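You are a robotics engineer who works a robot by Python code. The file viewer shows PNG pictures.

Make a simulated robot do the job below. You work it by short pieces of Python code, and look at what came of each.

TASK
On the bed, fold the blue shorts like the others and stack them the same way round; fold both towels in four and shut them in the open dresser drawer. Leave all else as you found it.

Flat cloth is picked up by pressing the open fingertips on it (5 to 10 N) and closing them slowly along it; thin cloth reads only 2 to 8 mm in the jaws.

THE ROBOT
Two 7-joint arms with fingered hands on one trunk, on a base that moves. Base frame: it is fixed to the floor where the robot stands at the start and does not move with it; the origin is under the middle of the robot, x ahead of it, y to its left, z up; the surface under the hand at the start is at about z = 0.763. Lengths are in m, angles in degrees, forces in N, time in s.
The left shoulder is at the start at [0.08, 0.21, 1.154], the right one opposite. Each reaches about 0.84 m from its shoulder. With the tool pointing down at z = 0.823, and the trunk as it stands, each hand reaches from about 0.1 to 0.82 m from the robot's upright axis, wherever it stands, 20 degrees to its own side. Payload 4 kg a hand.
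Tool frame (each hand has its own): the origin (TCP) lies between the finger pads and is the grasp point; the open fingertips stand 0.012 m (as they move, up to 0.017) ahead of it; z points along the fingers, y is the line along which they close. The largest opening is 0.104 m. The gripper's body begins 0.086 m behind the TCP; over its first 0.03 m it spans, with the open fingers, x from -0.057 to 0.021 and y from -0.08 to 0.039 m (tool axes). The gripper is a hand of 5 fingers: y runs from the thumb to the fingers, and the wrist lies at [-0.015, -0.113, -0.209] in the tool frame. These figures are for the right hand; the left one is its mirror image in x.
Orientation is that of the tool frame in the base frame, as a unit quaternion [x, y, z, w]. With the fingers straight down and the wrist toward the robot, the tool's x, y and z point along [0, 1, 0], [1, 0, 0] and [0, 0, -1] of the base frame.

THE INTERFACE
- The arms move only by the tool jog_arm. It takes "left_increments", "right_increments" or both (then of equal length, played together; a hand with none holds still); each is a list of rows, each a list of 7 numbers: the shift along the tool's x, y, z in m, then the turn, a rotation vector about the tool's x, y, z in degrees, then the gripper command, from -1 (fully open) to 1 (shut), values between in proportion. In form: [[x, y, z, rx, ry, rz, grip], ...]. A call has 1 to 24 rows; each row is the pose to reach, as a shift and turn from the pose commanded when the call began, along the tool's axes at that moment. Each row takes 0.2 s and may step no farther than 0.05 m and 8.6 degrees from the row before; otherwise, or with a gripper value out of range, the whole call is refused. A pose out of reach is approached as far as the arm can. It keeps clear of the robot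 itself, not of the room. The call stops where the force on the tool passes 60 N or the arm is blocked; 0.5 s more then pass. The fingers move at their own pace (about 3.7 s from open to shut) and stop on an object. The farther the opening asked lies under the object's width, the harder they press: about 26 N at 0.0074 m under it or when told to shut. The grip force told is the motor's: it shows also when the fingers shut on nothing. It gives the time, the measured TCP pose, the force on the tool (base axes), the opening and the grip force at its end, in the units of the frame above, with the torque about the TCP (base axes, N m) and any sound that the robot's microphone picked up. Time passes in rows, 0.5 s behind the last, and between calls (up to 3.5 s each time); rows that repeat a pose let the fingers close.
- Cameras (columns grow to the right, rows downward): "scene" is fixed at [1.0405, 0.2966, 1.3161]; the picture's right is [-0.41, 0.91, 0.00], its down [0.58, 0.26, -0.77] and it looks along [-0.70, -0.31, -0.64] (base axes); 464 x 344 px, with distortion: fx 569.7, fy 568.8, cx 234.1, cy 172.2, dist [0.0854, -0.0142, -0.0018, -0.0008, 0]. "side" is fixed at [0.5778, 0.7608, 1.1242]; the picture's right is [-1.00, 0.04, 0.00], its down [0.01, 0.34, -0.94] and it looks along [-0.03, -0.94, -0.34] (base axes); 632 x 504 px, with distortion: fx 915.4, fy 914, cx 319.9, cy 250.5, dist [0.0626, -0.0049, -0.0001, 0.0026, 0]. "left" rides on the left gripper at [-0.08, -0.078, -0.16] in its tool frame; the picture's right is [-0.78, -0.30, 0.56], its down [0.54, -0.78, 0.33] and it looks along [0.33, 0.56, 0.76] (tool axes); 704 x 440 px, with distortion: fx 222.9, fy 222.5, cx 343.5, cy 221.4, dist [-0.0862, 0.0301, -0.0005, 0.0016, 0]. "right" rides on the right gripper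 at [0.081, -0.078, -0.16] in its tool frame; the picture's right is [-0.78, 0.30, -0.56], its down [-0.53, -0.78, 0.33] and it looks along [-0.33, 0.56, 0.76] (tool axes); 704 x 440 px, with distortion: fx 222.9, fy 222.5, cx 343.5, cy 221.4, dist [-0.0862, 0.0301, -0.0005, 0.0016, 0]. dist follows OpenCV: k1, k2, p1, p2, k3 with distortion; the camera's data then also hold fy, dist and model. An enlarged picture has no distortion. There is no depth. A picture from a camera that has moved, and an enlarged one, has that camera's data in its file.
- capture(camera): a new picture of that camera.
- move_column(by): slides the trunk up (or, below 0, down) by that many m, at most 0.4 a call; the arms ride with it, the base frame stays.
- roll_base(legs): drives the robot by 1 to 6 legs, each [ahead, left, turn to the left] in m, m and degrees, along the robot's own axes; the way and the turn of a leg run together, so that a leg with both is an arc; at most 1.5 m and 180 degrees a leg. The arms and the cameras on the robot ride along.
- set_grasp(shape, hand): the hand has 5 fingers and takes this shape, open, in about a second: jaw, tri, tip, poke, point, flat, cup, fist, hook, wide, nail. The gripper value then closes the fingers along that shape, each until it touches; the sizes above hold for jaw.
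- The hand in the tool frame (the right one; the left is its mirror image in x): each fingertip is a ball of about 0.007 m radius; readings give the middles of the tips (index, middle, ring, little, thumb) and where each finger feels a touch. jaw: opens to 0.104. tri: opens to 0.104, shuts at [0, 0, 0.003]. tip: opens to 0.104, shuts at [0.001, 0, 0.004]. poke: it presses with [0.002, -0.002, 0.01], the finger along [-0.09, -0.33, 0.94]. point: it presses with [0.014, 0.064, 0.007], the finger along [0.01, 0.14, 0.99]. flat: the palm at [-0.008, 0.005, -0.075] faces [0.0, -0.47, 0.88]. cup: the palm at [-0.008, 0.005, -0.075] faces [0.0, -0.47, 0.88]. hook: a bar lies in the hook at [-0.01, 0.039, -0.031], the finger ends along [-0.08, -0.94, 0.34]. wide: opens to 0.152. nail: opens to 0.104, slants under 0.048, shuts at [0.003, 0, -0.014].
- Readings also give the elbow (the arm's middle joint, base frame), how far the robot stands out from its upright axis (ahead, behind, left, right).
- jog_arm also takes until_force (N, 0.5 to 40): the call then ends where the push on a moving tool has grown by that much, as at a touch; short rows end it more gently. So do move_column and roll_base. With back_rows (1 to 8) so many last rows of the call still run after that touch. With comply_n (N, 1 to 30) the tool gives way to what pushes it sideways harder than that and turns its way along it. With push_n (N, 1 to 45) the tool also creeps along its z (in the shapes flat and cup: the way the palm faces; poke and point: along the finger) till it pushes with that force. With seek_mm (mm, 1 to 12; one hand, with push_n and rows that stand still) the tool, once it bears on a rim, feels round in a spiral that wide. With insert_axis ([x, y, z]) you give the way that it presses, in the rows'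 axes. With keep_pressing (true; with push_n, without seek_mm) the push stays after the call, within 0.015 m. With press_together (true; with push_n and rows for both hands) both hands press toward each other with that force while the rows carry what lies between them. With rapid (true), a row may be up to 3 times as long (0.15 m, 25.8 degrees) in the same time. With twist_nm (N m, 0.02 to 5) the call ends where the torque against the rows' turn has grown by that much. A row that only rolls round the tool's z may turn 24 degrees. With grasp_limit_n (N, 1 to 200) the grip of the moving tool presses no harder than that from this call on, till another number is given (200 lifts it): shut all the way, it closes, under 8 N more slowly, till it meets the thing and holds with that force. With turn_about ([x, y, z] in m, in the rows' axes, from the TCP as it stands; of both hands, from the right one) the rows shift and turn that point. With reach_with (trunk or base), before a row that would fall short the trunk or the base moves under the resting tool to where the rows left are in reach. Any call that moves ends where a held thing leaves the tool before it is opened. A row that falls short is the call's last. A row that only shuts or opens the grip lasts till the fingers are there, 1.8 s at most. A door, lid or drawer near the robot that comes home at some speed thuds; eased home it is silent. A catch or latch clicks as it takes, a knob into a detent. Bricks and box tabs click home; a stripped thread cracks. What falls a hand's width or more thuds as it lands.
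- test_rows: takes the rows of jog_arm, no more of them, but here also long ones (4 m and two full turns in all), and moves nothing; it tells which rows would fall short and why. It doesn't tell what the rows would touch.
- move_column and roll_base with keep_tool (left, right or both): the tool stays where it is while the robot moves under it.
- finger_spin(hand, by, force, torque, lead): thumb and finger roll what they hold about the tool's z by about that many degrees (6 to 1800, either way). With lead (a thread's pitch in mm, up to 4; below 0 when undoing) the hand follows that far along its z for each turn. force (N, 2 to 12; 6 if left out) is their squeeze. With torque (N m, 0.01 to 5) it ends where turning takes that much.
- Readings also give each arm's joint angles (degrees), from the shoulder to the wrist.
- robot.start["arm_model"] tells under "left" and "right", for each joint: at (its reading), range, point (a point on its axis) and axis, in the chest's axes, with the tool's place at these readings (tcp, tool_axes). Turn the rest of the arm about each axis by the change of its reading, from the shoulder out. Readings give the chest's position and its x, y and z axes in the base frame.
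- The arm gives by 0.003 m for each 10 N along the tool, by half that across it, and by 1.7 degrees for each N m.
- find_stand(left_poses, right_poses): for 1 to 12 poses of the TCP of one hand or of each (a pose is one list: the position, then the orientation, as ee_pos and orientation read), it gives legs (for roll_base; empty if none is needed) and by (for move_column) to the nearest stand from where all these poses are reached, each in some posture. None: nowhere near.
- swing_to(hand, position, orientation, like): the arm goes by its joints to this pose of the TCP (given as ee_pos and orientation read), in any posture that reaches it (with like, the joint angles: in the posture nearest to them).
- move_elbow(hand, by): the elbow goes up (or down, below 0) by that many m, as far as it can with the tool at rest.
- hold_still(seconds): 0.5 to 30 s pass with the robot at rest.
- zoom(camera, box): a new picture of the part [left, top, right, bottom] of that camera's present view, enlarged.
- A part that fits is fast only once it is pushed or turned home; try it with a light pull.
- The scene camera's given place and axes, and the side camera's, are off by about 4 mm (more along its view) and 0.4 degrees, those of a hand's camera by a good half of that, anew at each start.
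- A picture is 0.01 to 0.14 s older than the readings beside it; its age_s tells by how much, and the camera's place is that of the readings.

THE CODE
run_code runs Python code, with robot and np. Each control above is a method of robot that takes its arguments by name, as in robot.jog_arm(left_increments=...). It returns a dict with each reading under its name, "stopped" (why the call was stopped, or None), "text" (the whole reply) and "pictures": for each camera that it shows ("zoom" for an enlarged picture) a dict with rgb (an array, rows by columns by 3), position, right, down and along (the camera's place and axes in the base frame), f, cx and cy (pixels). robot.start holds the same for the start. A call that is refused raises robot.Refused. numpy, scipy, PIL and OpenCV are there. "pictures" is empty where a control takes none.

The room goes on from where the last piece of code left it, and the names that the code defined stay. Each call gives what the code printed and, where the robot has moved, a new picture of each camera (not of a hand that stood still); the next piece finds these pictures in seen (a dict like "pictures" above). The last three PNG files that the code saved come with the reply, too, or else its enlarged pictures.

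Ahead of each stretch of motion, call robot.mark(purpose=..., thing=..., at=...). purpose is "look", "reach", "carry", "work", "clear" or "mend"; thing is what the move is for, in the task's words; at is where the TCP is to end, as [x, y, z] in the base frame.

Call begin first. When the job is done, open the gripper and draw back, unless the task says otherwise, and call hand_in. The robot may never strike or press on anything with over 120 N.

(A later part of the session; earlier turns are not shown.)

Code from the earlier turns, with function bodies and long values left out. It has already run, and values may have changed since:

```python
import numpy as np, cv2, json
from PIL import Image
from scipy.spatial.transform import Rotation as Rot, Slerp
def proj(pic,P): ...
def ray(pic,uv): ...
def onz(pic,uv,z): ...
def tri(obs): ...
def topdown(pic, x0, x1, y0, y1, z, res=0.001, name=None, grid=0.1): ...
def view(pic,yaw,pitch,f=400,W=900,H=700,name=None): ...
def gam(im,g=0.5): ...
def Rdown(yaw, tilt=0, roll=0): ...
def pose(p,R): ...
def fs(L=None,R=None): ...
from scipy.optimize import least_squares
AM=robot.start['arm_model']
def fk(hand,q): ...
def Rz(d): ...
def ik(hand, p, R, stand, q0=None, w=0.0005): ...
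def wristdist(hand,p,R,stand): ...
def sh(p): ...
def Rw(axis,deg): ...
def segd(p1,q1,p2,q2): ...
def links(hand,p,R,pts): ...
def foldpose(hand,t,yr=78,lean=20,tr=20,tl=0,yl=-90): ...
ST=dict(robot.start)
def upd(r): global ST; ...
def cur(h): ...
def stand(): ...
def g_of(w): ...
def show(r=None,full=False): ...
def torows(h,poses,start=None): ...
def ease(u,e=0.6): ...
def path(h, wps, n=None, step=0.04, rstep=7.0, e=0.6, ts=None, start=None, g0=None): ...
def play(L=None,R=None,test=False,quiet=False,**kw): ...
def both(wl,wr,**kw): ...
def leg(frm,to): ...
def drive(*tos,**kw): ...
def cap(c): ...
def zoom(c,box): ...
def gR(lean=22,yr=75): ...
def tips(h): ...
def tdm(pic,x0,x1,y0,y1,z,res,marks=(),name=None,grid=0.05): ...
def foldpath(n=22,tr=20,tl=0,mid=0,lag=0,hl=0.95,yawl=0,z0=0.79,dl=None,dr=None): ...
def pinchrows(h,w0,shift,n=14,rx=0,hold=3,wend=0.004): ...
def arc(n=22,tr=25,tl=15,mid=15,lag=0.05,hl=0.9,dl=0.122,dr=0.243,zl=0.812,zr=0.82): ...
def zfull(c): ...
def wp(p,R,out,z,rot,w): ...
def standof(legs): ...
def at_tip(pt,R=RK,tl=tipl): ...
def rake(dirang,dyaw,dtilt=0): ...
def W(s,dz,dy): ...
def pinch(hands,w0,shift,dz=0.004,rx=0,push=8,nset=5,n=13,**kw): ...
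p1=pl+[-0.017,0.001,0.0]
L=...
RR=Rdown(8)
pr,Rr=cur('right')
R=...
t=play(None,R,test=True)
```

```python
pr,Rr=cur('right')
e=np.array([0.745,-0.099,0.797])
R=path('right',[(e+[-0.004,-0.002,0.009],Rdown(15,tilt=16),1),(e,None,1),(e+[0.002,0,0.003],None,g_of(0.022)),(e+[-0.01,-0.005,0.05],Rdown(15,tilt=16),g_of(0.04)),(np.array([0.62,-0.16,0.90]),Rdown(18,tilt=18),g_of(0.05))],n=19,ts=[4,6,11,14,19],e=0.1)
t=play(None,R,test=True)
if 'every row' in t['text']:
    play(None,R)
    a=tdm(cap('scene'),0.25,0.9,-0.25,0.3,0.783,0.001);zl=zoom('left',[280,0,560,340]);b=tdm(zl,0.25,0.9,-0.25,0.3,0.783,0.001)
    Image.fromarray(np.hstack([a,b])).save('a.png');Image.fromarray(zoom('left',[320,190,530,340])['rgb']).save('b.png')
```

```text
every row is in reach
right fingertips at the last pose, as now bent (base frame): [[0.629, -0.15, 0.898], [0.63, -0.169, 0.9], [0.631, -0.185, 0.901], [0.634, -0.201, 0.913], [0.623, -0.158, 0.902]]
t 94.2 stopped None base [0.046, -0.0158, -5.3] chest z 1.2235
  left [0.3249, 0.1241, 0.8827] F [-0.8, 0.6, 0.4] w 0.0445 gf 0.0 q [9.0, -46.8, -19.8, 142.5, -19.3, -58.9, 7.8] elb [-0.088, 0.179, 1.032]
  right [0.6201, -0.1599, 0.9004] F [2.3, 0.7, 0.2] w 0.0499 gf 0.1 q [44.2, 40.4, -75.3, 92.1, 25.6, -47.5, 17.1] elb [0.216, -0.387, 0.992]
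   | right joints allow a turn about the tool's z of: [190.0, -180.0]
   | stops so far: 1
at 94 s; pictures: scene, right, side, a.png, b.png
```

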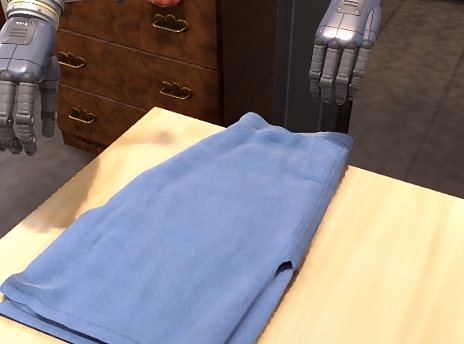

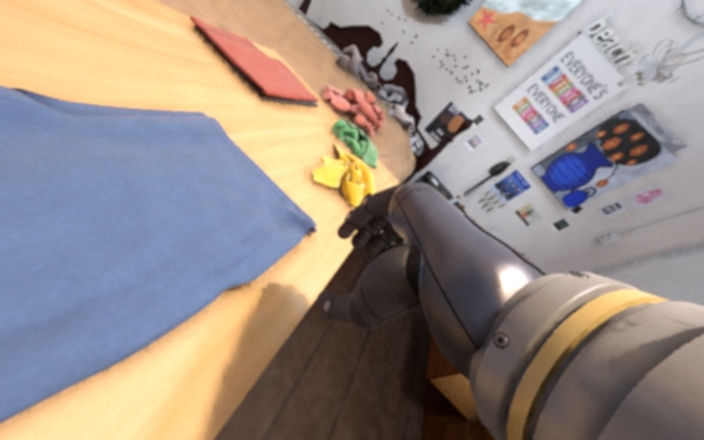

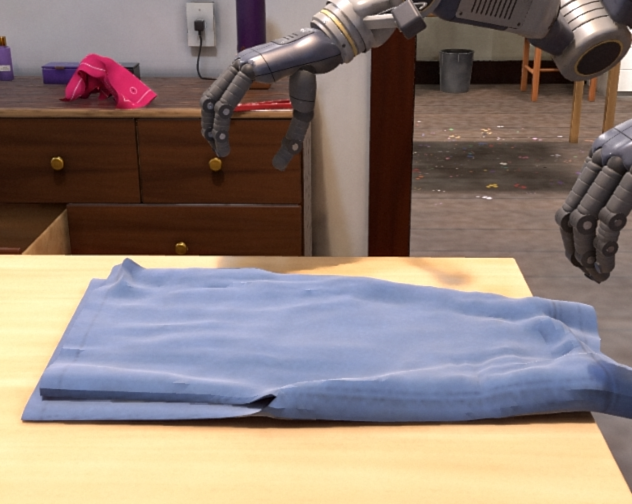

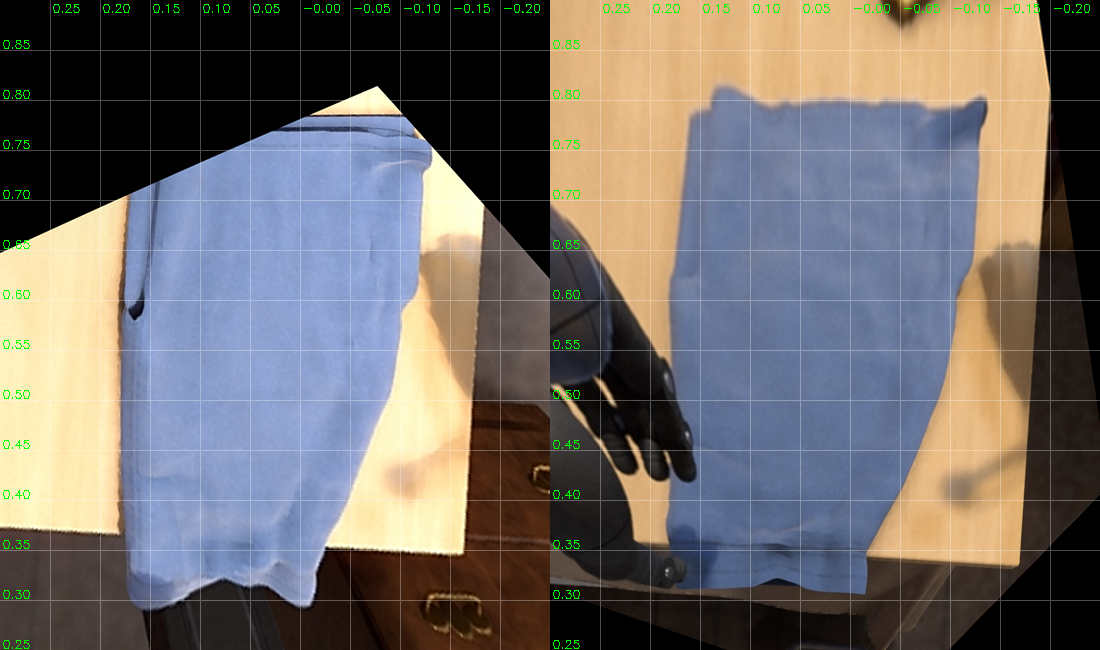

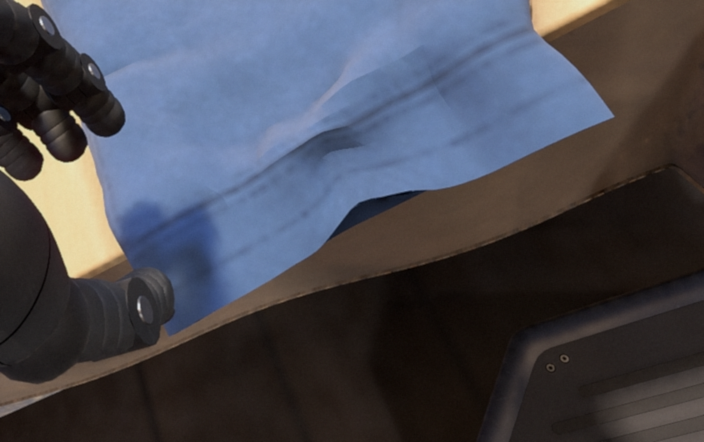

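```python
def Ry(d): return Rot.from_euler('y',d,degrees=True).as_matrix()
def Rx(d): return Rot.from_euler('x',d,degrees=True).as_matrix()
robot.mark(purpose='reach',thing='blue shorts',at=[0.336,0.075,0.783])
for phi,yaw,tl in [(-20,-5,55),(-25,-8,55),(-25,-12,50),(-30,-12,45)]:
    RB=Rdown(yaw,tilt=tl)@Ry(phi)
    L=path('left',[(np.array([0.308,0.09,0.83]),Rdown(yaw,tilt=tl-12)@Ry(phi),g_of(0.07)),(np.array([0.311,0.078,0.785]),RB,None),(np.array([0.336,0.075,0.783]),RB,None)],step=0.015)
    A=[(np.array([0.336+0.23*(1-np.cos(th)),0.075,0.79+0.22*np.sin(th)]),Rdown(-5,tilt=tl-(tl)*th/np.pi)@Ry(phi*(1-th/np.pi*0.5)),1) for th in np.linspace(0.3,np.pi-0.1,10)]
    print(phi,yaw,tl,len(L));t=play(L+A,None,test=True)
```

```text
-20 -5 55 16
left hand would fall short: row 11, 12, 13 (row 11: joint 1 at its end (1 is at the shoulder); short by 0.066 m and 6.0 degrees; another posture of the arm reaches the last pose; with reach_with the robot looks for a place from which the rows are in reach)
left fingertips at the last pose, as now bent (base frame): [[0.824, 0.067, 0.81], [0.826, 0.083, 0.807], [0.828, 0.1, 0.808], [0.831, 0.117, 0.817], [0.766, 0.078, 0.808]]
-25 -8 55 17
every row is in reach
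left fingertips at the last pose, as now bent (base frame): [[0.824, 0.066, 0.811], [0.826, 0.083, 0.807], [0.828, 0.1, 0.807], [0.831, 0.117, 0.815], [0.766, 0.078, 0.808]]
-25 -12 50 16
every row is in reach
left fingertips at the last pose, as now bent (base frame): [[0.824, 0.066, 0.811], [0.826, 0.083, 0.807], [0.828, 0.1, 0.807], [0.831, 0.117, 0.815], [0.766, 0.078, 0.808]]
-30 -12 45 16
every row is in reach
left fingertips at the last pose, as now bent (base frame): [[0.824, 0.066, 0.811], [0.826, 0.083, 0.806], [0.828, 0.1, 0.806], [0.831, 0.117, 0.813], [0.766, 0.077, 0.809]]
at 94 s; pictures: scene, side
```

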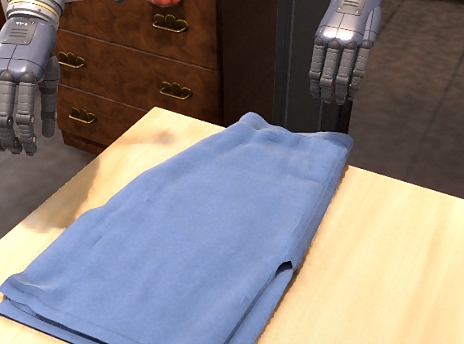

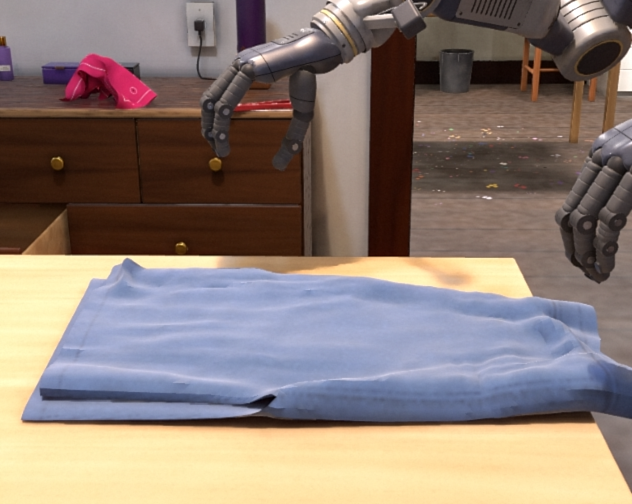

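```python
phi,yaw,tl=-25,-8,55
RB=Rdown(yaw,tilt=tl)@Ry(phi)
L=path('left',[(np.array([0.306,0.09,0.83]),Rdown(yaw,tilt=tl-12)@Ry(phi),g_of(0.07)),(np.array([0.310,0.078,0.783]),RB,None),(np.array([0.335,0.075,0.783]),RB,None)],step=0.015)
play(L,None);print(tips('left').round(3))
zl=zoom('left',[270,140,520,360]);zr=zoom('scene',[220,80,380,200])
```

```text
t 98.3 stopped None base [0.046, -0.0158, -5.3] chest z 1.2232
  left [0.3354, 0.0749, 0.7826] F [-2.3, 0.4, 1.4] w 0.0689 gf 0.0 q [-22.4, -42.7, 2.4, 81.3, -2.2, 56.1, 17.3] elb [-0.05, 0.288, 1.016]
  right [0.6202, -0.1599, 0.9004] F [1.2, -0.3, -0.1] w 0.0499 gf 0.1 q [44.2, 40.5, -75.3, 92.2, 25.8, -47.8, 17.1] elb [0.216, -0.388, 0.992]
   | left joints allow a turn about the tool's z of: [140.0, -80.0]
   | stops so far: 1
[[0.359 0.065 0.817]
 [0.367 0.079 0.812]
 [0.372 0.096 0.811]
 [0.372 0.114 0.815]
 [0.314 0.077 0.746]]
at 98 s; pictures: scene, left, side, 208_zoom.png, 209_zoom.png
```

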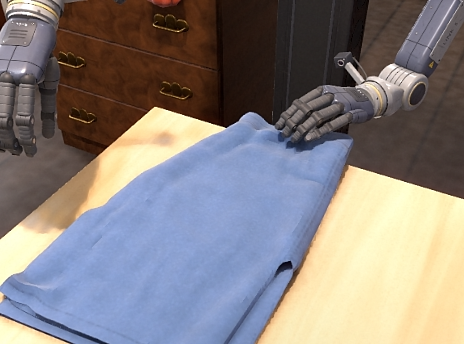

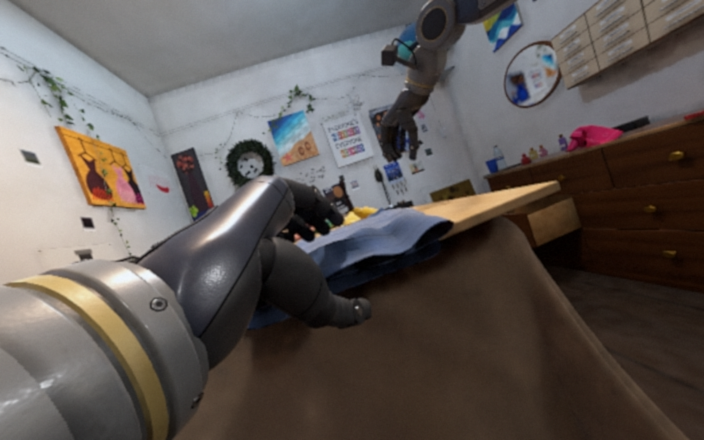

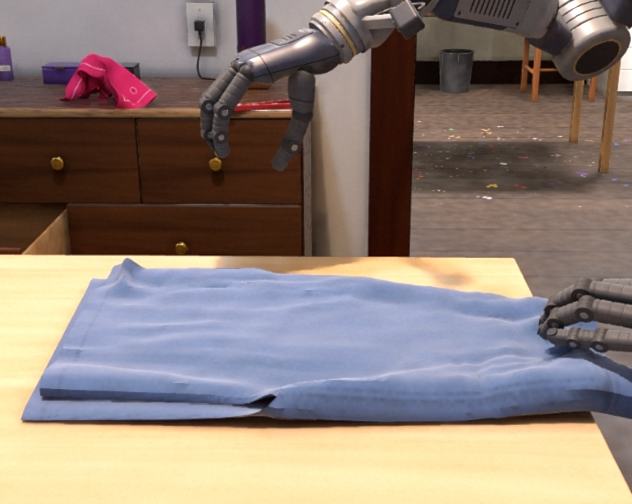

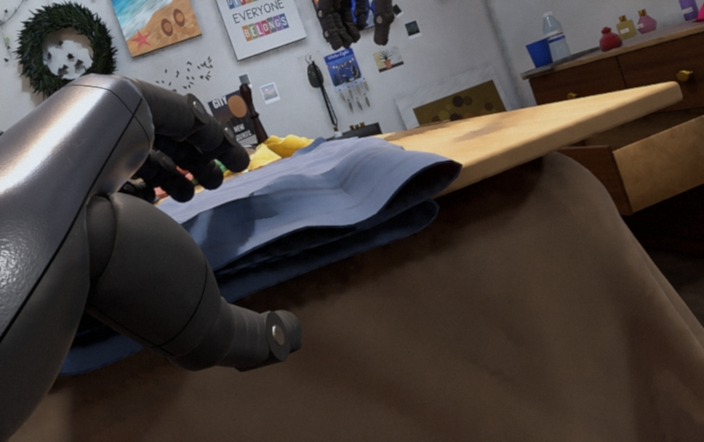

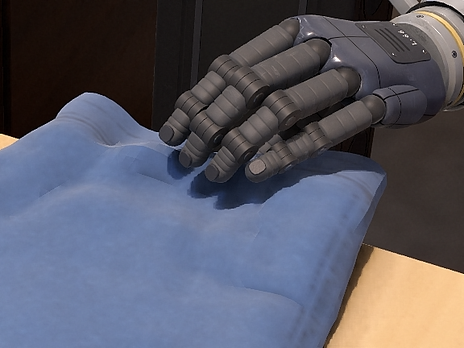

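```python
yt=RB[:,1]
def tcp_for_thumb(th,w): return np.array(th)+yt*(w/2+0.007)-RB[:,2]*0.003
pl,Rl=cur('left')
wl=[(tcp_for_thumb([0.333,0.077,0.745],0.069),RB,g_of(0.069)),(tcp_for_thumb([0.334,0.077,0.776],0.006),RB,g_of(0.004)),(None,None,1.0)]
L=path('left',wl,n=19,ts=[3,16,19],e=0)
L[-3:]=[(p,R_,1.0) for p,R_,g in L[-3:]]
r=play(L,None);print(r['left_fingertips'])
robot.mark(purpose='work',thing='blue shorts',at=[0.80,0.075,0.81])
pl,Rl=cur('left');PG=pl.copy()
play(path('left',[(pl+[0.004,0,0.05],Rdown(yaw,tilt=50)@Ry(phi),None)],n=4),None)
zl=zoom('left',[270,140,520,360]);zr=zoom('right',[0,200,340,440])
```

```text
t 103.4 stopped None base [0.046, -0.0158, -5.3] chest z 1.2232
  left [0.3383, 0.078, 0.7865] F [0.3, 0.5, 0.6] w 0.0086 gf 26.3 q [-23.0, -43.2, 3.3, 82.4, -2.4, 55.4, 17.7] elb [-0.05, 0.291, 1.018]
  right [0.6203, -0.16, 0.9003] F [1.3, -0.4, -0.1] w 0.0499 gf 0.0 q [44.2, 40.5, -75.3, 92.2, 25.8, -47.8, 17.1] elb [0.216, -0.388, 0.992]
   | left_mean force: [0.08, 0.52, 0.04]
   | right_mean force: [1.34, -0.32, -0.11]
   | left joints allow a turn about the tool's z of: [140.0, -80.0]
   | stops so far: 1
[[-0.0035, 0.0133, 0.0039], [0.0119, 0.0128, 0.003], [0.0281, 0.0092, 0.0011], [0.043, 0.0086, -0.0118], [0.0005, -0.0034, 0.0001]]
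t 104.8 stopped None base [0.046, -0.0158, -5.4] chest z 1.2232
  left [0.3417, 0.0784, 0.8359] F [1.1, -0.1, -1.2] w 0.0083 gf 26.1 q [-24.0, -51.4, 4.0, 99.5, -1.8, 41.8, 20.4] elb [-0.072, 0.307, 1.052]
  right [0.6204, -0.1599, 0.9003] F [1.4, -0.4, -0.1] w 0.0499 gf 0.0 q [44.2, 40.5, -75.3, 92.2, 25.8, -47.8, 17.1] elb [0.216, -0.388, 0.992]
   | left joints allow a turn about the tool's z of: [200.0, -70.0]
   | stops so far: 1
at 105 s; pictures: scene, left, side, 213_zoom.png, 214_zoom.png
```

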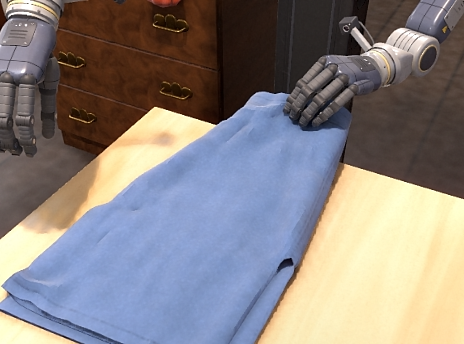

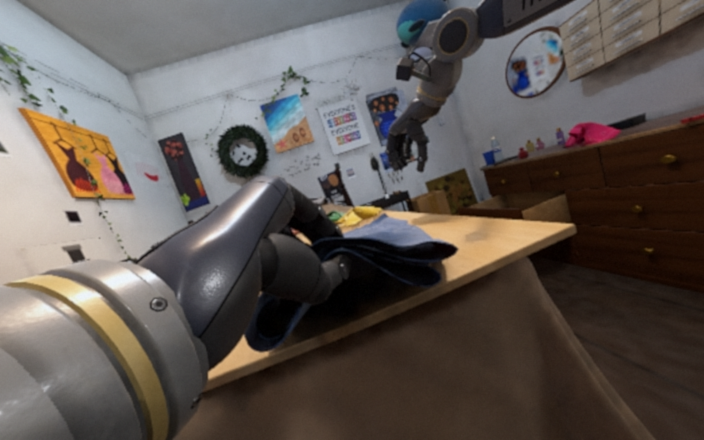

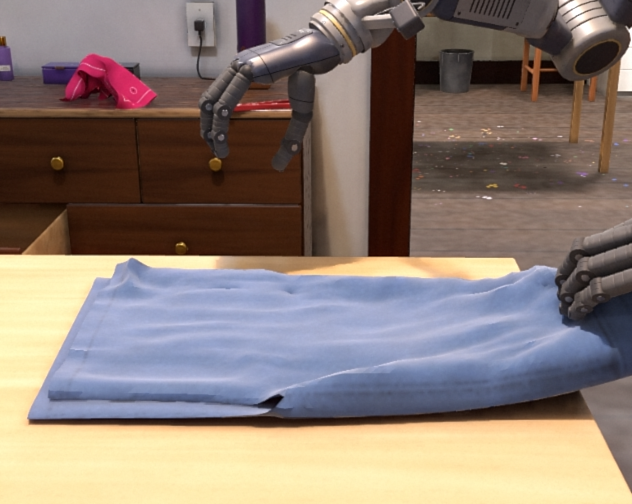

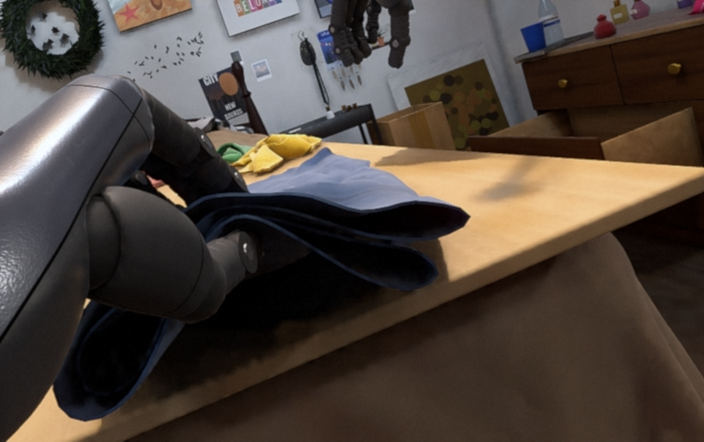

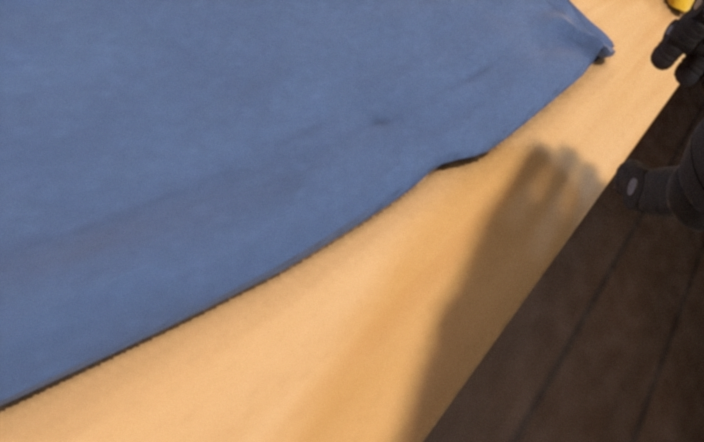

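```python
robot.mark(purpose='work',thing='blue shorts',at=[0.19,0.10,0.93])
L=path('left',[(np.array([0.375,0.078,0.925]),Rdown(yaw,tilt=38)@Ry(phi),None)],step=0.02)
t=play(L,None,test=True)
if 'every row' in t['text']:
    play(L,None)
    drive((-0.135,0.005,-5.3))
    a=tdm(cap('scene'),0.25,0.9,-0.25,0.3,0.78,0.001,name='a.png')
```

```text
every row is in reach
left fingertips at the last pose, as now bent (base frame): [[0.387, 0.072, 0.931], [0.391, 0.085, 0.927], [0.391, 0.101, 0.92], [0.392, 0.12, 0.926], [0.374, 0.08, 0.923]]
t 106.5 stopped None base [0.046, -0.0158, -5.3] chest z 1.2232
  left [0.3753, 0.0774, 0.9254] F [0.4, -0.2, -1.3] w 0.0059 gf 26.6 q [-31.3, -57.3, 11.4, 127.8, 1.6, 7.3, 28.1] elb [-0.07, 0.341, 1.078]
  right [0.6202, -0.16, 0.9004] F [1.6, -0.2, -0.2] w 0.0499 gf 0.0 q [44.2, 40.5, -75.3, 92.2, 25.8, -47.8, 17.1] elb [0.216, -0.388, 0.992]
   | left joints allow a turn about the tool's z of: [160.0, -40.0]
   | stops so far: 1
t 108.7 stopped None base [-0.1347, 0.0091, -4.9] chest z 1.2232
  left [0.1963, 0.099, 0.925] F [-0.5, -0.8, -0.6] w 0.0041 gf 25.7 q [-31.2, -57.3, 11.4, 127.7, 1.5, 7.6, 28.0] elb [-0.25, 0.359, 1.078]
  right [0.4429, -0.1374, 0.9001] F [0.5, -1.1, 0.8] w 0.05 gf 0.0 q [44.2, 40.6, -75.3, 92.1, 25.8, -47.7, 17.1] elb [0.04, -0.368, 0.992]
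   | stops so far: 1
at 109 s; pictures: scene, right, left, side, a.png
```

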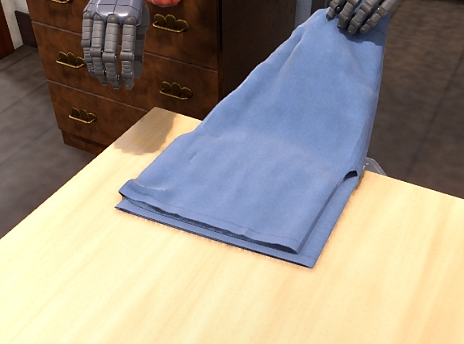

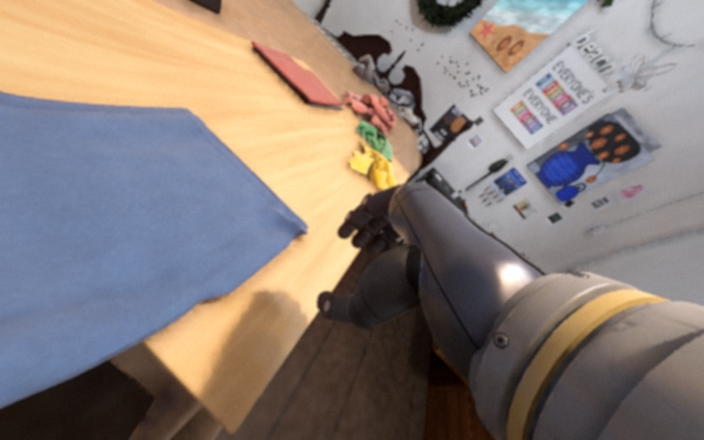

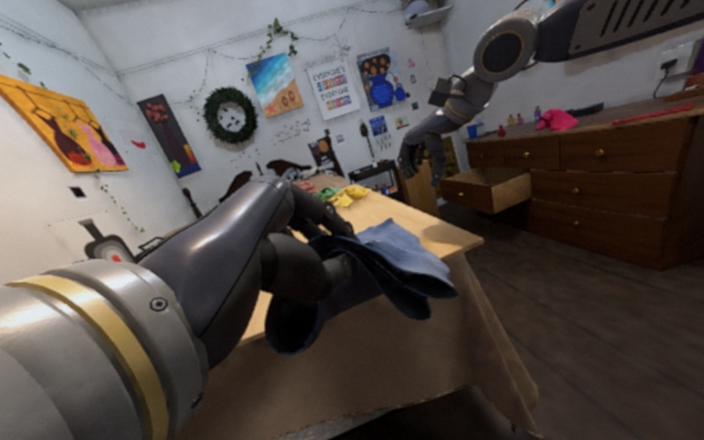

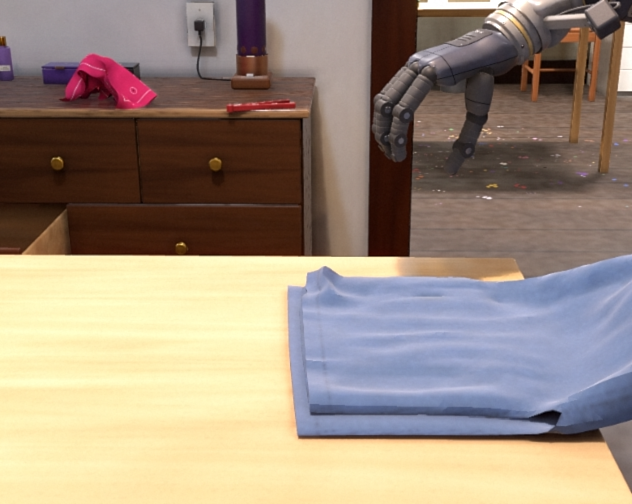

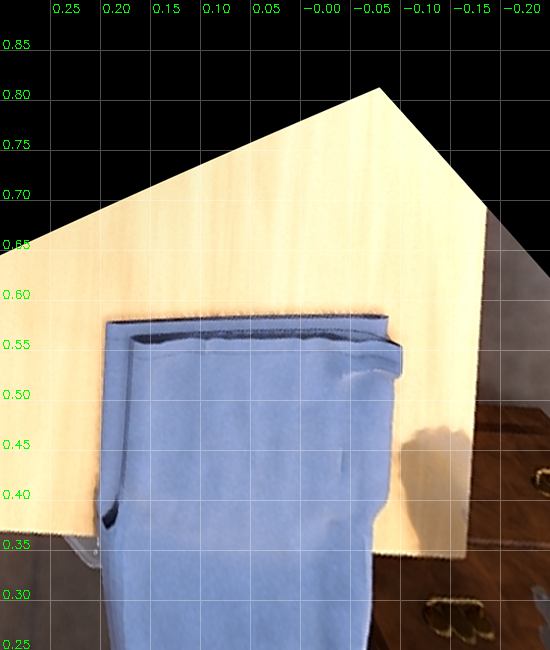

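```python
zl=zoom('left',[250,180,480,370])
pl,Rl=cur('left')
def RBt(tilt,ph=-25,yw=-8): return Rdown(yw,tilt=tilt)@Ry(ph)
P1=path('left',[(pl+[-0.05,0.018,-0.005],RBt(36),None)],step=0.014)
def foldarc(p0,xe=0.54,ye=0.095,te=-10):
    xc=0.5*(p0[0]+xe)
    return [(np.array([0.22,0.113,0.995]),RBt(25),None),(np.array([0.34,0.106,1.01]),RBt(12,-22),None),(np.array([0.46,0.10,0.945]),RBt(0,-18,-5),None),(np.array([xe-0.012,ye,0.86]),RBt(te+2,-15,-4),None),(np.array([xe,ye,0.822]),RBt(te,-15,-4),None)]
for te in (-15,-8):
    P2=path('left',foldarc(P1[-1][0],te=te),start=P1[-1][:2],step=0.03);print(len(P1),len(P2),wristdist('left',*P2[-1][:2],stand()))
    t=play(P1+P2,None,test=True)
```

```text
5 21 0.558277234038702
left hand would fall short: row 7, 8, 9, 10, 11, 12, 13 (row 7: joint 1 at its end (1 is at the shoulder); short by 0.029 m and 3.0 degrees; another posture of the arm reaches the last pose; with reach_with the robot looks for a place from which the rows are in reach)
left fingertips at the last pose, as now bent (base frame): [[0.549, 0.082, 0.82], [0.55, 0.105, 0.814], [0.545, 0.122, 0.815], [0.551, 0.139, 0.822], [0.536, 0.093, 0.823]]
5 21 0.5363420555626354
left hand would fall short: row 7, 8, 9, 10, 11, 12, 13 (row 7: joint 1 at its end (1 is at the shoulder); short by 0.029 m and 3.0 degrees; another posture of the arm reaches the last pose; with reach_with the robot looks for a place from which the rows are in reach)
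left fingertips at the last pose, as now bent (base frame): [[0.549, 0.082, 0.821], [0.551, 0.105, 0.815], [0.546, 0.122, 0.815], [0.551, 0.139, 0.823], [0.536, 0.093, 0.823]]
at 109 s; pictures: scene, side, 221_zoom.png
```

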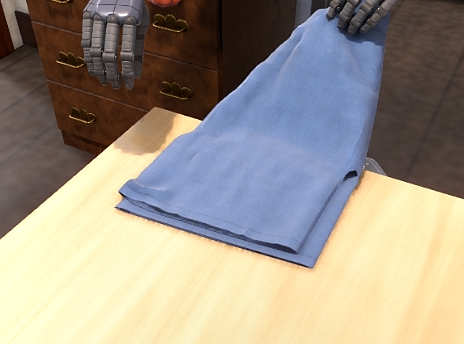

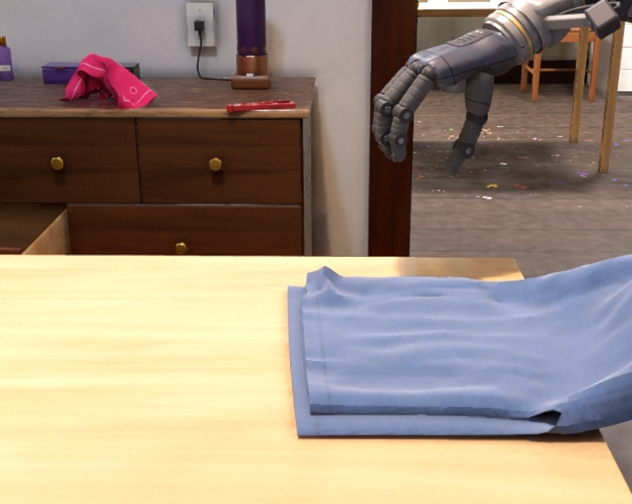

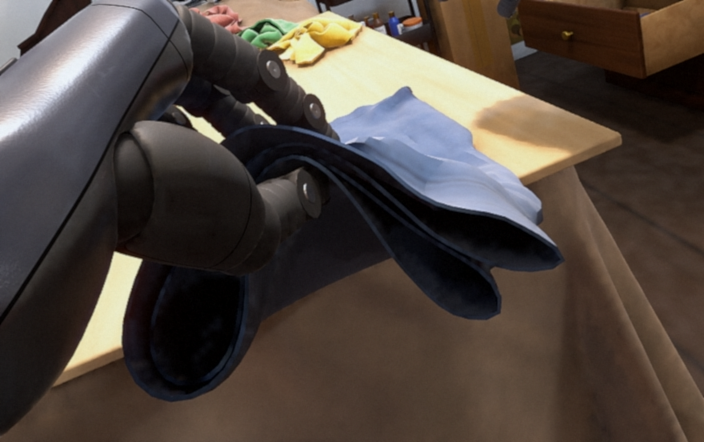

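```python
def tst(L=None,R=None,n=160):
    a={}
    for nm,P in (('left',L),('right',R)):
        if P:
            k=max(1,int(np.ceil(len(P)/24)));idx=list(range(len(P)-1,-1,-k))[::-1]
            a[nm+'_increments']=torows(nm,[P[i] for i in idx])
    t=robot.test_rows(**a)['text'];return ' / '.join(l[:n] for l in t.split('\n') if 'fingertips' not in l)
def foldarc(xe=0.54,ye=0.095,te=-12,ph=-25,t1=25,t2=12,z1=0.995,z2=1.01,yw=-8):
    return [(np.array([0.22,0.113,z1]),RBt(t1,ph,yw),None),(np.array([0.34,0.106,z2]),RBt(t2,ph,yw),None),(np.array([0.46,0.10,0.945]),RBt(t2/2+te/2,ph,yw),None),(np.array([xe-0.012,ye,0.86]),RBt(te+2,ph,-4),None),(np.array([xe,ye,0.822]),RBt(te,ph,-4),None)]
for kw in [dict(ph=0),dict(ph=-10,t1=38,t2=35),dict(ph=0,t1=38,t2=35),dict(ph=-10,t1=35,t2=30,z1=0.96,z2=0.98),dict(ph=-25,t1=45,t2=45),dict(ph=0,t1=45,t2=45,yw=0),dict(ph=10,t1=30,t2=20,yw=0)]:
    P2=path('left',foldarc(**kw),start=P1[-1][:2],step=0.04);print(kw,len(P2),tst(P1[1::3]+P2))
```

```text
{'ph': 0} 18 left hand would fall short: row 6, 7, 8, 9, 10, 11, 12, 13, 14, 15, 16, 17, 18, 19, 20 (row 6: the arm would meet the robot's body; short by 0.016 m and 4.0 deg
{'ph': -10, 't1': 38, 't2': 35} 17 left hand would fall short: row 11, 12, 13, 14, 15, 16, 17, 18, 19 (row 11: joint 1 at its end (1 is at the shoulder); short by 0.021 m and 4.0 degrees; another
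{'ph': 0, 't1': 38, 't2': 35} 18 left hand would fall short: row 5, 6, 7, 8, 9, 10, 11, 12, 13, 14, 15, 16, 17, 18, 19, 20 (row 5: the arm would meet the robot's body; short by 0.018 m and 4.0 
{'ph': -10, 't1': 35, 't2': 30, 'z1': 0.96, 'z2': 0.98} 15 left hand would fall short: row 10, 11, 12, 13, 14, 15, 16, 17 (row 10: joint 1 at its end (1 is at the shoulder); short by 0.023 m and 4.0 degrees; another pos
{'ph': -25, 't1': 45, 't2': 45} 17 left hand would fall short: row 16, 17, 18, 19 (row 16: joint 5, 7 at its end (1 is at the shoulder); short by 0.023 m and 6.0 degrees; another posture of the a
{'ph': 0, 't1': 45, 't2': 45, 'yw': 0} 21 left hand would fall short: row 4, 5, 6, 7, 8, 9, 10, 11, 12, 13, 14, 15, 16, 17, 18, 19, 20, 21, 22, 23 (row 4: the arm would meet the robot's body; short by 0
{'ph': 10, 't1': 30, 't2': 20, 'yw': 0} 21 left hand would fall short: row 4, 5, 6, 7, 8, 9, 10, 11, 12, 13, 14, 15, 16, 17, 18, 19, 20, 21, 22, 23 (row 4: the arm would meet the robot's body; short by 0
at 109 s; pictures: scene, side
```

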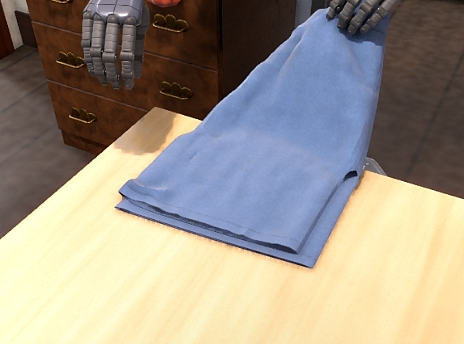

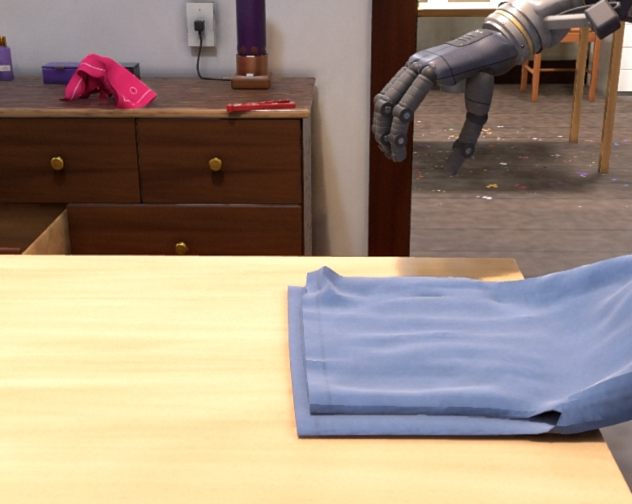

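```python
import itertools
ok=[]
for ph,t1,t2,(z1,z2),yw in itertools.product((-18,-25,-32),(10,25,42),(5,25,40),((0.995,1.01),(0.95,0.975)),(-8,)):
    if t2>t1: continue
    kw=dict(ph=ph,t1=t1,t2=t2,z1=z1,z2=z2,yw=yw)
    P2=path('left',foldarc(**kw),start=P1[-1][:2],step=0.04)
    s=tst(P1[1::3]+P2,n=400)
    print(kw,len(P2),'OK' if 'every row' in s else s[s.find('(row'):][:60])
```

```text
{'ph': -18, 't1': 10, 't2': 5, 'z1': 0.995, 'z2': 1.01, 'yw': -8} 18 (row 6: the arm would meet the robot's body; short by 0.017 
{'ph': -18, 't1': 10, 't2': 5, 'z1': 0.95, 'z2': 0.975, 'yw': -8} 18 (row 10: joint 5, 7 at its end (1 is at the shoulder); short
{'ph': -18, 't1': 25, 't2': 5, 'z1': 0.995, 'z2': 1.01, 'yw': -8} 16 (row 6: the arm would meet the robot's body; short by 0.031 
{'ph': -18, 't1': 25, 't2': 5, 'z1': 0.95, 'z2': 0.975, 'yw': -8} 15 (row 9: joint 1 at its end (1 is at the shoulder); short by 
{'ph': -18, 't1': 25, 't2': 25, 'z1': 0.995, 'z2': 1.01, 'yw': -8} 16 (row 6: the arm would meet the robot's body; short by 0.031 
{'ph': -18, 't1': 25, 't2': 25, 'z1': 0.95, 'z2': 0.975, 'yw': -8} 15 (row 10: joint 1 at its end (1 is at the shoulder); short by
{'ph': -18, 't1': 42, 't2': 5, 'z1': 0.995, 'z2': 1.01, 'yw': -8} 19 (row 11: joint 1 at its end (1 is at the shoulder); short by
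{'ph': -18, 't1': 42, 't2': 5, 'z1': 0.95, 'z2': 0.975, 'yw': -8} 18 (row 11: joint 1 at its end (1 is at the shoulder); short by
{'ph': -18, 't1': 42, 't2': 25, 'z1': 0.995, 'z2': 1.01, 'yw': -8} 16 (row 10: joint 1 at its end (1 is at the shoulder); short by
{'ph': -18, 't1': 42, 't2': 25, 'z1': 0.95, 'z2': 0.975, 'yw': -8} 15 (row 10: joint 1 at its end (1 is at the shoulder); short by
{'ph': -18, 't1': 42, 't2': 40, 'z1': 0.995, 'z2': 1.01, 'yw': -8} 17 (row 14: joint 5, 7 at its end (1 is at the shoulder); short
{'ph': -18, 't1': 42, 't2': 40, 'z1': 0.95, 'z2': 0.975, 'yw': -8} 16 (row 13: joint 5, 7 at its end (1 is at the shoulder); short
{'ph': -25, 't1': 10, 't2': 5, 'z1': 0.995, 'z2': 1.01, 'yw': -8} 18 (row 6: the arm would meet the robot's body; short by 0.012 
{'ph': -25, 't1': 10, 't2': 5, 'z1': 0.95, 'z2': 0.975, 'yw': -8} 18 (row 10: joint 1, 7 at its end (1 is at the shoulder); short
{'ph': -25, 't1': 25, 't2': 5, 'z1': 0.995, 'z2': 1.01, 'yw': -8} 16 (row 6: the arm would meet the robot's body; short by 0.006 
{'ph': -25, 't1': 25, 't2': 5, 'z1': 0.95, 'z2': 0.975, 'yw': -8} 15 (row 9: joint 1, 2 at its end (1 is at the shoulder); short 
{'ph': -25, 't1': 25, 't2': 25, 'z1': 0.995, 'z2': 1.01, 'yw': -8} 16 (row 6: the arm would meet the robot's body; short by 0.006 
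{'ph': -25, 't1': 25, 't2': 25, 'z1': 0.95, 'z2': 0.975, 'yw': -8} 15 (row 13: joint 5, 7 at its end (1 is at the shoulder); short
{'ph': -25, 't1': 42, 't2': 5, 'z1': 0.995, 'z2': 1.01, 'yw': -8} 19 (row 12: joint 1, 2 at its end (1 is at the shoulder); short
{'ph': -25, 't1': 42, 't2': 5, 'z1': 0.95, 'z2': 0.975, 'yw': -8} 18 (row 12: joint 1, 2 at its end (1 is at the shoulder); short
{'ph': -25, 't1': 42, 't2': 25, 'z1': 0.995, 'z2': 1.01, 'yw': -8} 16 (row 11: joint 1 at its end (1 is at the shoulder); short by
{'ph': -25, 't1': 42, 't2': 25, 'z1': 0.95, 'z2': 0.975, 'yw': -8} 15 (row 13: joint 5, 7 at its end (1 is at the shoulder); short
{'ph': -25, 't1': 42, 't2': 40, 'z1': 0.995, 'z2': 1.01, 'yw': -8} 17 (row 15: joint 5, 7 at its end (1 is at the shoulder); short
{'ph': -25, 't1': 42, 't2': 40, 'z1': 0.95, 'z2': 0.975, 'yw': -8} 16 (row 14: joint 5, 7 at its end (1 is at the shoulder); short
{'ph': -32, 't1': 10, 't2': 5, 'z1': 0.995, 'z2': 1.01, 'yw': -8} 18 (row 7: the arm would meet the robot's body; short by 0.013 
{'ph': -32, 't1': 10, 't2': 5, 'z1': 0.95, 'z2': 0.975, 'yw': -8} 18 (row 10: joint 1, 7 at its end (1 is at the shoulder); short
{'ph': -32, 't1': 25, 't2': 5, 'z1': 0.995, 'z2': 1.01, 'yw': -8} 16 (row 8: joint 7 at its end (1 is at the shoulder); short by 
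{'ph': -32, 't1': 25, 't2': 5, 'z1': 0.95, 'z2': 0.975, 'yw': -8} 15 (row 10: joint 1 at its end (1 is at the shoulder); short by
{'ph': -32, 't1': 25, 't2': 25, 'z1': 0.995, 'z2': 1.01, 'yw': -8} 16 (row 16: joint 5, 7 at its end (1 is at the shoulder); short
{'ph': -32, 't1': 25, 't2': 25, 'z1': 0.95, 'z2': 0.975, 'yw': -8} 15 (row 15: joint 5, 7 at its end (1 is at the shoulder); short
{'ph': -32, 't1': 42, 't2': 5, 'z1': 0.995, 'z2': 1.01, 'yw': -8} 19 (row 10: joint 7 at its end (1 is at the shoulder); short by
{'ph': -32, 't1': 42, 't2': 5, 'z1': 0.95, 'z2': 0.975, 'yw': -8} 18 (row 12: joint 1, 2 at its end (1 is at the shoulder); short
{'ph': -32, 't1': 42, 't2': 25, 'z1': 0.995, 'z2': 1.01, 'yw': -8} 16 (row 16: joint 5, 7 at its end (1 is at the shoulder); short
{'ph': -32, 't1': 42, 't2': 25, 'z1': 0.95, 'z2': 0.975, 'yw': -8} 15 (row 15: joint 5, 7 at its end (1 is at the shoulder); short
{'ph': -32, 't1': 42, 't2': 40, 'z1': 0.995, 'z2': 1.01, 'yw': -8} 17 (row 17: joint 5, 7 at its end (1 is at the shoulder); short
{'ph': -32, 't1': 42, 't2': 40, 'z1': 0.95, 'z2': 0.975, 'yw': -8} 16 (row 16: joint 5, 7 at its end (1 is at the shoulder); short
at 109 s; pictures: scene, side
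```

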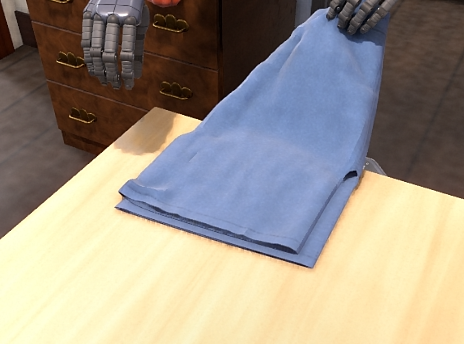

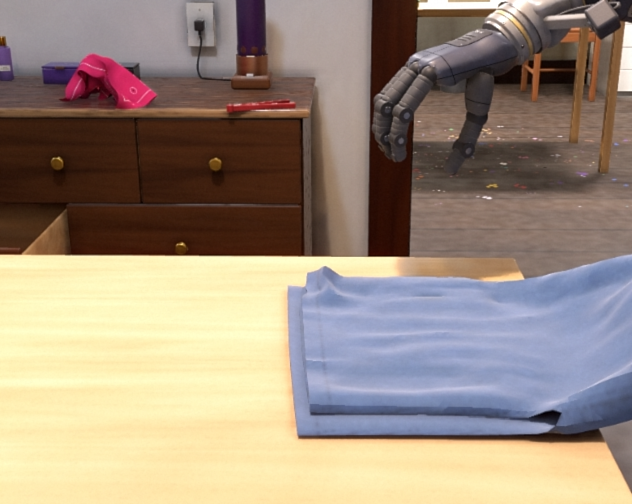

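```python
def tobase(hand,q,st=None):
    st=st or stand();C=np.array([st[0],st[1],st[3]]);Rc=Rz(st[2]);a,b,pts=fk(hand,q);return Rc@a+C,Rc@b
def jpath(hand,poses,wq,qref=None,wo=6.0,wref=None):
    # follow positions exactly, orientation softly, with stiff joints wq
    q=np.array(ST[hand+'_joint angles'],float);lo,hi=np.array(AM[hand]['range']).T
    p0,R0=cur(hand);a0,b0=tobase(hand,q);dp=p0-a0;dR=R0@b0.T
    out=[];Q=[]
    for p,R,g in poses:
        qp=q.copy()
        def f(x):
            a,b=tobase(hand,x)
            r=np.r_[(a+dp-p)*300,Rot.from_matrix(dR@b@R.T).as_rotvec()*wo,np.array(wq)*(x-qp)]
            if qref is not None: r=np.r_[r,np.array(wref)*(x-np.array(qref))]
            return r
        q=least_squares(f,np.clip(q,lo+1,hi-1),bounds=(lo,hi),max_nfev=30).x
        a,b=tobase(hand,q);out.append((a+dp,dR@b,g));Q.append(q.copy())
    return out,np.array(Q)
def oerr(A,B): return max(np.degrees(Rot.from_matrix(a[1].T@b[1]).magnitude()) for a,b in zip(A,B))
best=None
for ph,t1,t2,(z1,z2),q1 in itertools.product((-25,-32),(25,35),(15,28),((0.95,0.975),(0.925,0.955)),(-25,-10)):
    if t2>t1: continue
    kw=dict(ph=ph,t1=t1,t2=t2,z1=z1,z2=z2)
    P2=path('left',foldarc(**kw),start=P1[-1][:2],step=0.034)
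    PP=P1[1:2]+P1[-1:]+P2
    J,Q=jpath('left',PP,[.01]*7,qref=[q1,0,0,0,0,0,0],wref=[.03,0,0,0,.05,0,0])
    s=tst(J,n=400)
    print(kw,q1,len(J),round(oerr(J,PP)),'OK' if 'every row' in s else s[s.find('(row'):][:50],Q[-1].round())
    if 'every row' in s and best is None: best=(J,Q,kw)
```

```text
{'ph': -25, 't1': 25, 't2': 15, 'z1': 0.95, 'z2': 0.975} -25 20 11 OK [-11.  51.  42.  44.  -2. -67. -11.]
{'ph': -25, 't1': 25, 't2': 15, 'z1': 0.95, 'z2': 0.975} -10 20 11 OK [ -9.  51.  37.  42.  -0. -67.  -9.]
{'ph': -25, 't1': 25, 't2': 15, 'z1': 0.925, 'z2': 0.955} -25 20 11 OK [-11.  51.  42.  44.  -2. -67. -11.]
{'ph': -25, 't1': 25, 't2': 15, 'z1': 0.925, 'z2': 0.955} -10 20 11 OK [ -9.  51.  37.  42.  -0. -67.  -9.]
{'ph': -25, 't1': 35, 't2': 15, 'z1': 0.95, 'z2': 0.975} -25 20 11 OK [-11.  51.  42.  44.  -2. -67. -11.]
{'ph': -25, 't1': 35, 't2': 15, 'z1': 0.95, 'z2': 0.975} -10 20 11 OK [ -9.  51.  37.  42.  -0. -67.  -9.]
{'ph': -25, 't1': 35, 't2': 15, 'z1': 0.925, 'z2': 0.955} -25 20 11 OK [-11.  51.  42.  44.  -2. -67. -11.]
{'ph': -25, 't1': 35, 't2': 15, 'z1': 0.925, 'z2': 0.955} -10 20 11 OK [ -9.  51.  37.  42.  -0. -67.  -9.]
{'ph': -25, 't1': 35, 't2': 28, 'z1': 0.95, 'z2': 0.975} -25 20 11 OK [-11.  51.  42.  44.  -2. -67. -11.]
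{'ph': -25, 't1': 35, 't2': 28, 'z1': 0.95, 'z2': 0.975} -10 20 11 OK [ -9.  51.  37.  42.  -0. -67.  -9.]
{'ph': -25, 't1': 35, 't2': 28, 'z1': 0.925, 'z2': 0.955} -25 20 11 OK [-11.  51.  42.  44.  -2. -67. -11.]
{'ph': -25, 't1': 35, 't2': 28, 'z1': 0.925, 'z2': 0.955} -10 20 11 OK [ -9.  51.  37.  42.  -0. -67.  -9.]
{'ph': -32, 't1': 25, 't2': 15, 'z1': 0.95, 'z2': 0.975} -25 20 54 OK [-107.  -16.   91.   75.   41.    9.   11.]
{'ph': -32, 't1': 25, 't2': 15, 'z1': 0.95, 'z2': 0.975} -10 20 14 OK [-10.  52.  47.  41.  -0. -67. -14.]
{'ph': -32, 't1': 25, 't2': 15, 'z1': 0.925, 'z2': 0.955} -25 20 14 (row 11: joint 1 at its end (1 is at the shoulder) [-11.  52.  51.  42.  -2. -67. -15.]
{'ph': -32, 't1': 25, 't2': 15, 'z1': 0.925, 'z2': 0.955} -10 20 13 (row 11: joint 1 at its end (1 is at the shoulder) [ -9.  52.  47.  41.  -0. -67. -14.]
{'ph': -32, 't1': 35, 't2': 15, 'z1': 0.95, 'z2': 0.975} -25 20 54 OK [-107.  -16.   91.   75.   41.    9.   11.]
{'ph': -32, 't1': 35, 't2': 15, 'z1': 0.95, 'z2': 0.975} -10 20 13 (row 11: joint 1 at its end (1 is at the shoulder) [-10.  52.  47.  41.  -0. -67. -14.]
{'ph': -32, 't1': 35, 't2': 15, 'z1': 0.925, 'z2': 0.955} -25 20 11 (row 11: joint 1 at its end (1 is at the shoulder) [-11.  52.  51.  42.  -2. -67. -15.]
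{'ph': -32, 't1': 35, 't2': 15, 'z1': 0.925, 'z2': 0.955} -10 20 13 (row 11: joint 1 at its end (1 is at the shoulder) [ -9.  52.  47.  41.  -0. -67. -14.]
{'ph': -32, 't1': 35, 't2': 28, 'z1': 0.95, 'z2': 0.975} -25 20 54 OK [-107.  -16.   91.   75.   41.    9.   11.]
{'ph': -32, 't1': 35, 't2': 28, 'z1': 0.95, 'z2': 0.975} -10 20 14 (row 12: joint 1 at its end (1 is at the shoulder) [-10.  52.  47.  41.  -0. -67. -14.]
{'ph': -32, 't1': 35, 't2': 28, 'z1': 0.925, 'z2': 0.955} -25 20 11 (row 12: joint 1 at its end (1 is at the shoulder) [-11.  52.  51.  42.  -2. -67. -15.]
{'ph': -32, 't1': 35, 't2': 28, 'z1': 0.925, 'z2': 0.955} -10 20 14 (row 12: joint 1 at its end (1 is at the shoulder) [ -9.  52.  47.  41.  -0. -67. -14.]
at 109 s; pictures: scene, side
```

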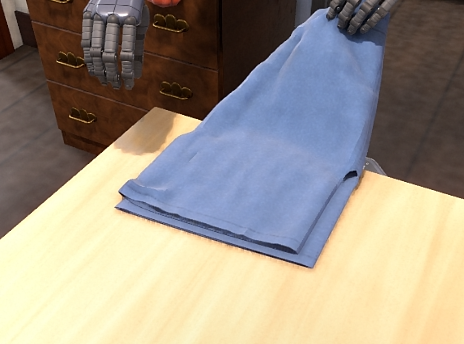

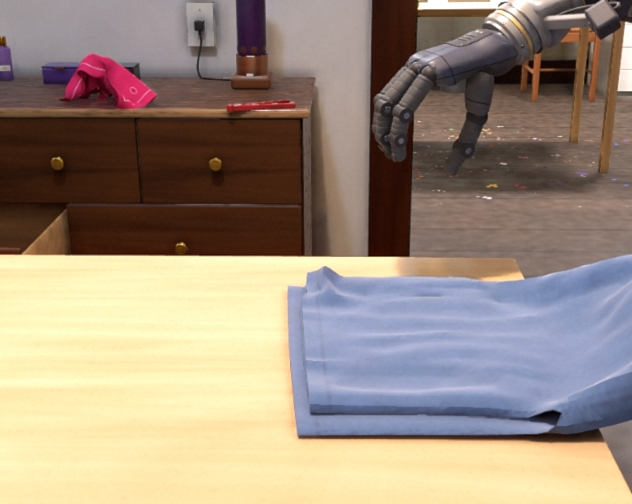

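```python
J,Q=jpath('left',P1,[.01]*7,qref=[-25,0,0,0,0,0,0],wref=[.03,0,0,0,.05,0,0])
s=tst(J);print(s)
if 'every row' in s:
    play(J,None)
    a=tdm(cap('scene'),0.25,0.7,-0.25,0.3,0.777,0.001,name='a.png')
```

```text
every row is in reach
t 110.2 stopped None base [-0.1347, 0.0091, -4.9] chest z 1.2226
  left [0.1465, 0.1171, 0.9197] F [-0.4, 0.8, -1.5] w 0.0041 gf 25.5 q [-26.2, -66.4, 9.0, 119.3, -4.3, 34.6, 33.7] elb [-0.279, 0.351, 1.121]
  right [0.4429, -0.1373, 0.9003] F [0.5, -1.6, 0.5] w 0.05 gf 0.0 q [44.2, 40.6, -75.2, 92.2, 25.8, -47.9, 17.1] elb [0.04, -0.368, 0.992]
   | left joints allow a turn about the tool's z of: [190.0, -10.0]
   | stops so far: 1
at 110 s; pictures: scene, left, side, a.png
```

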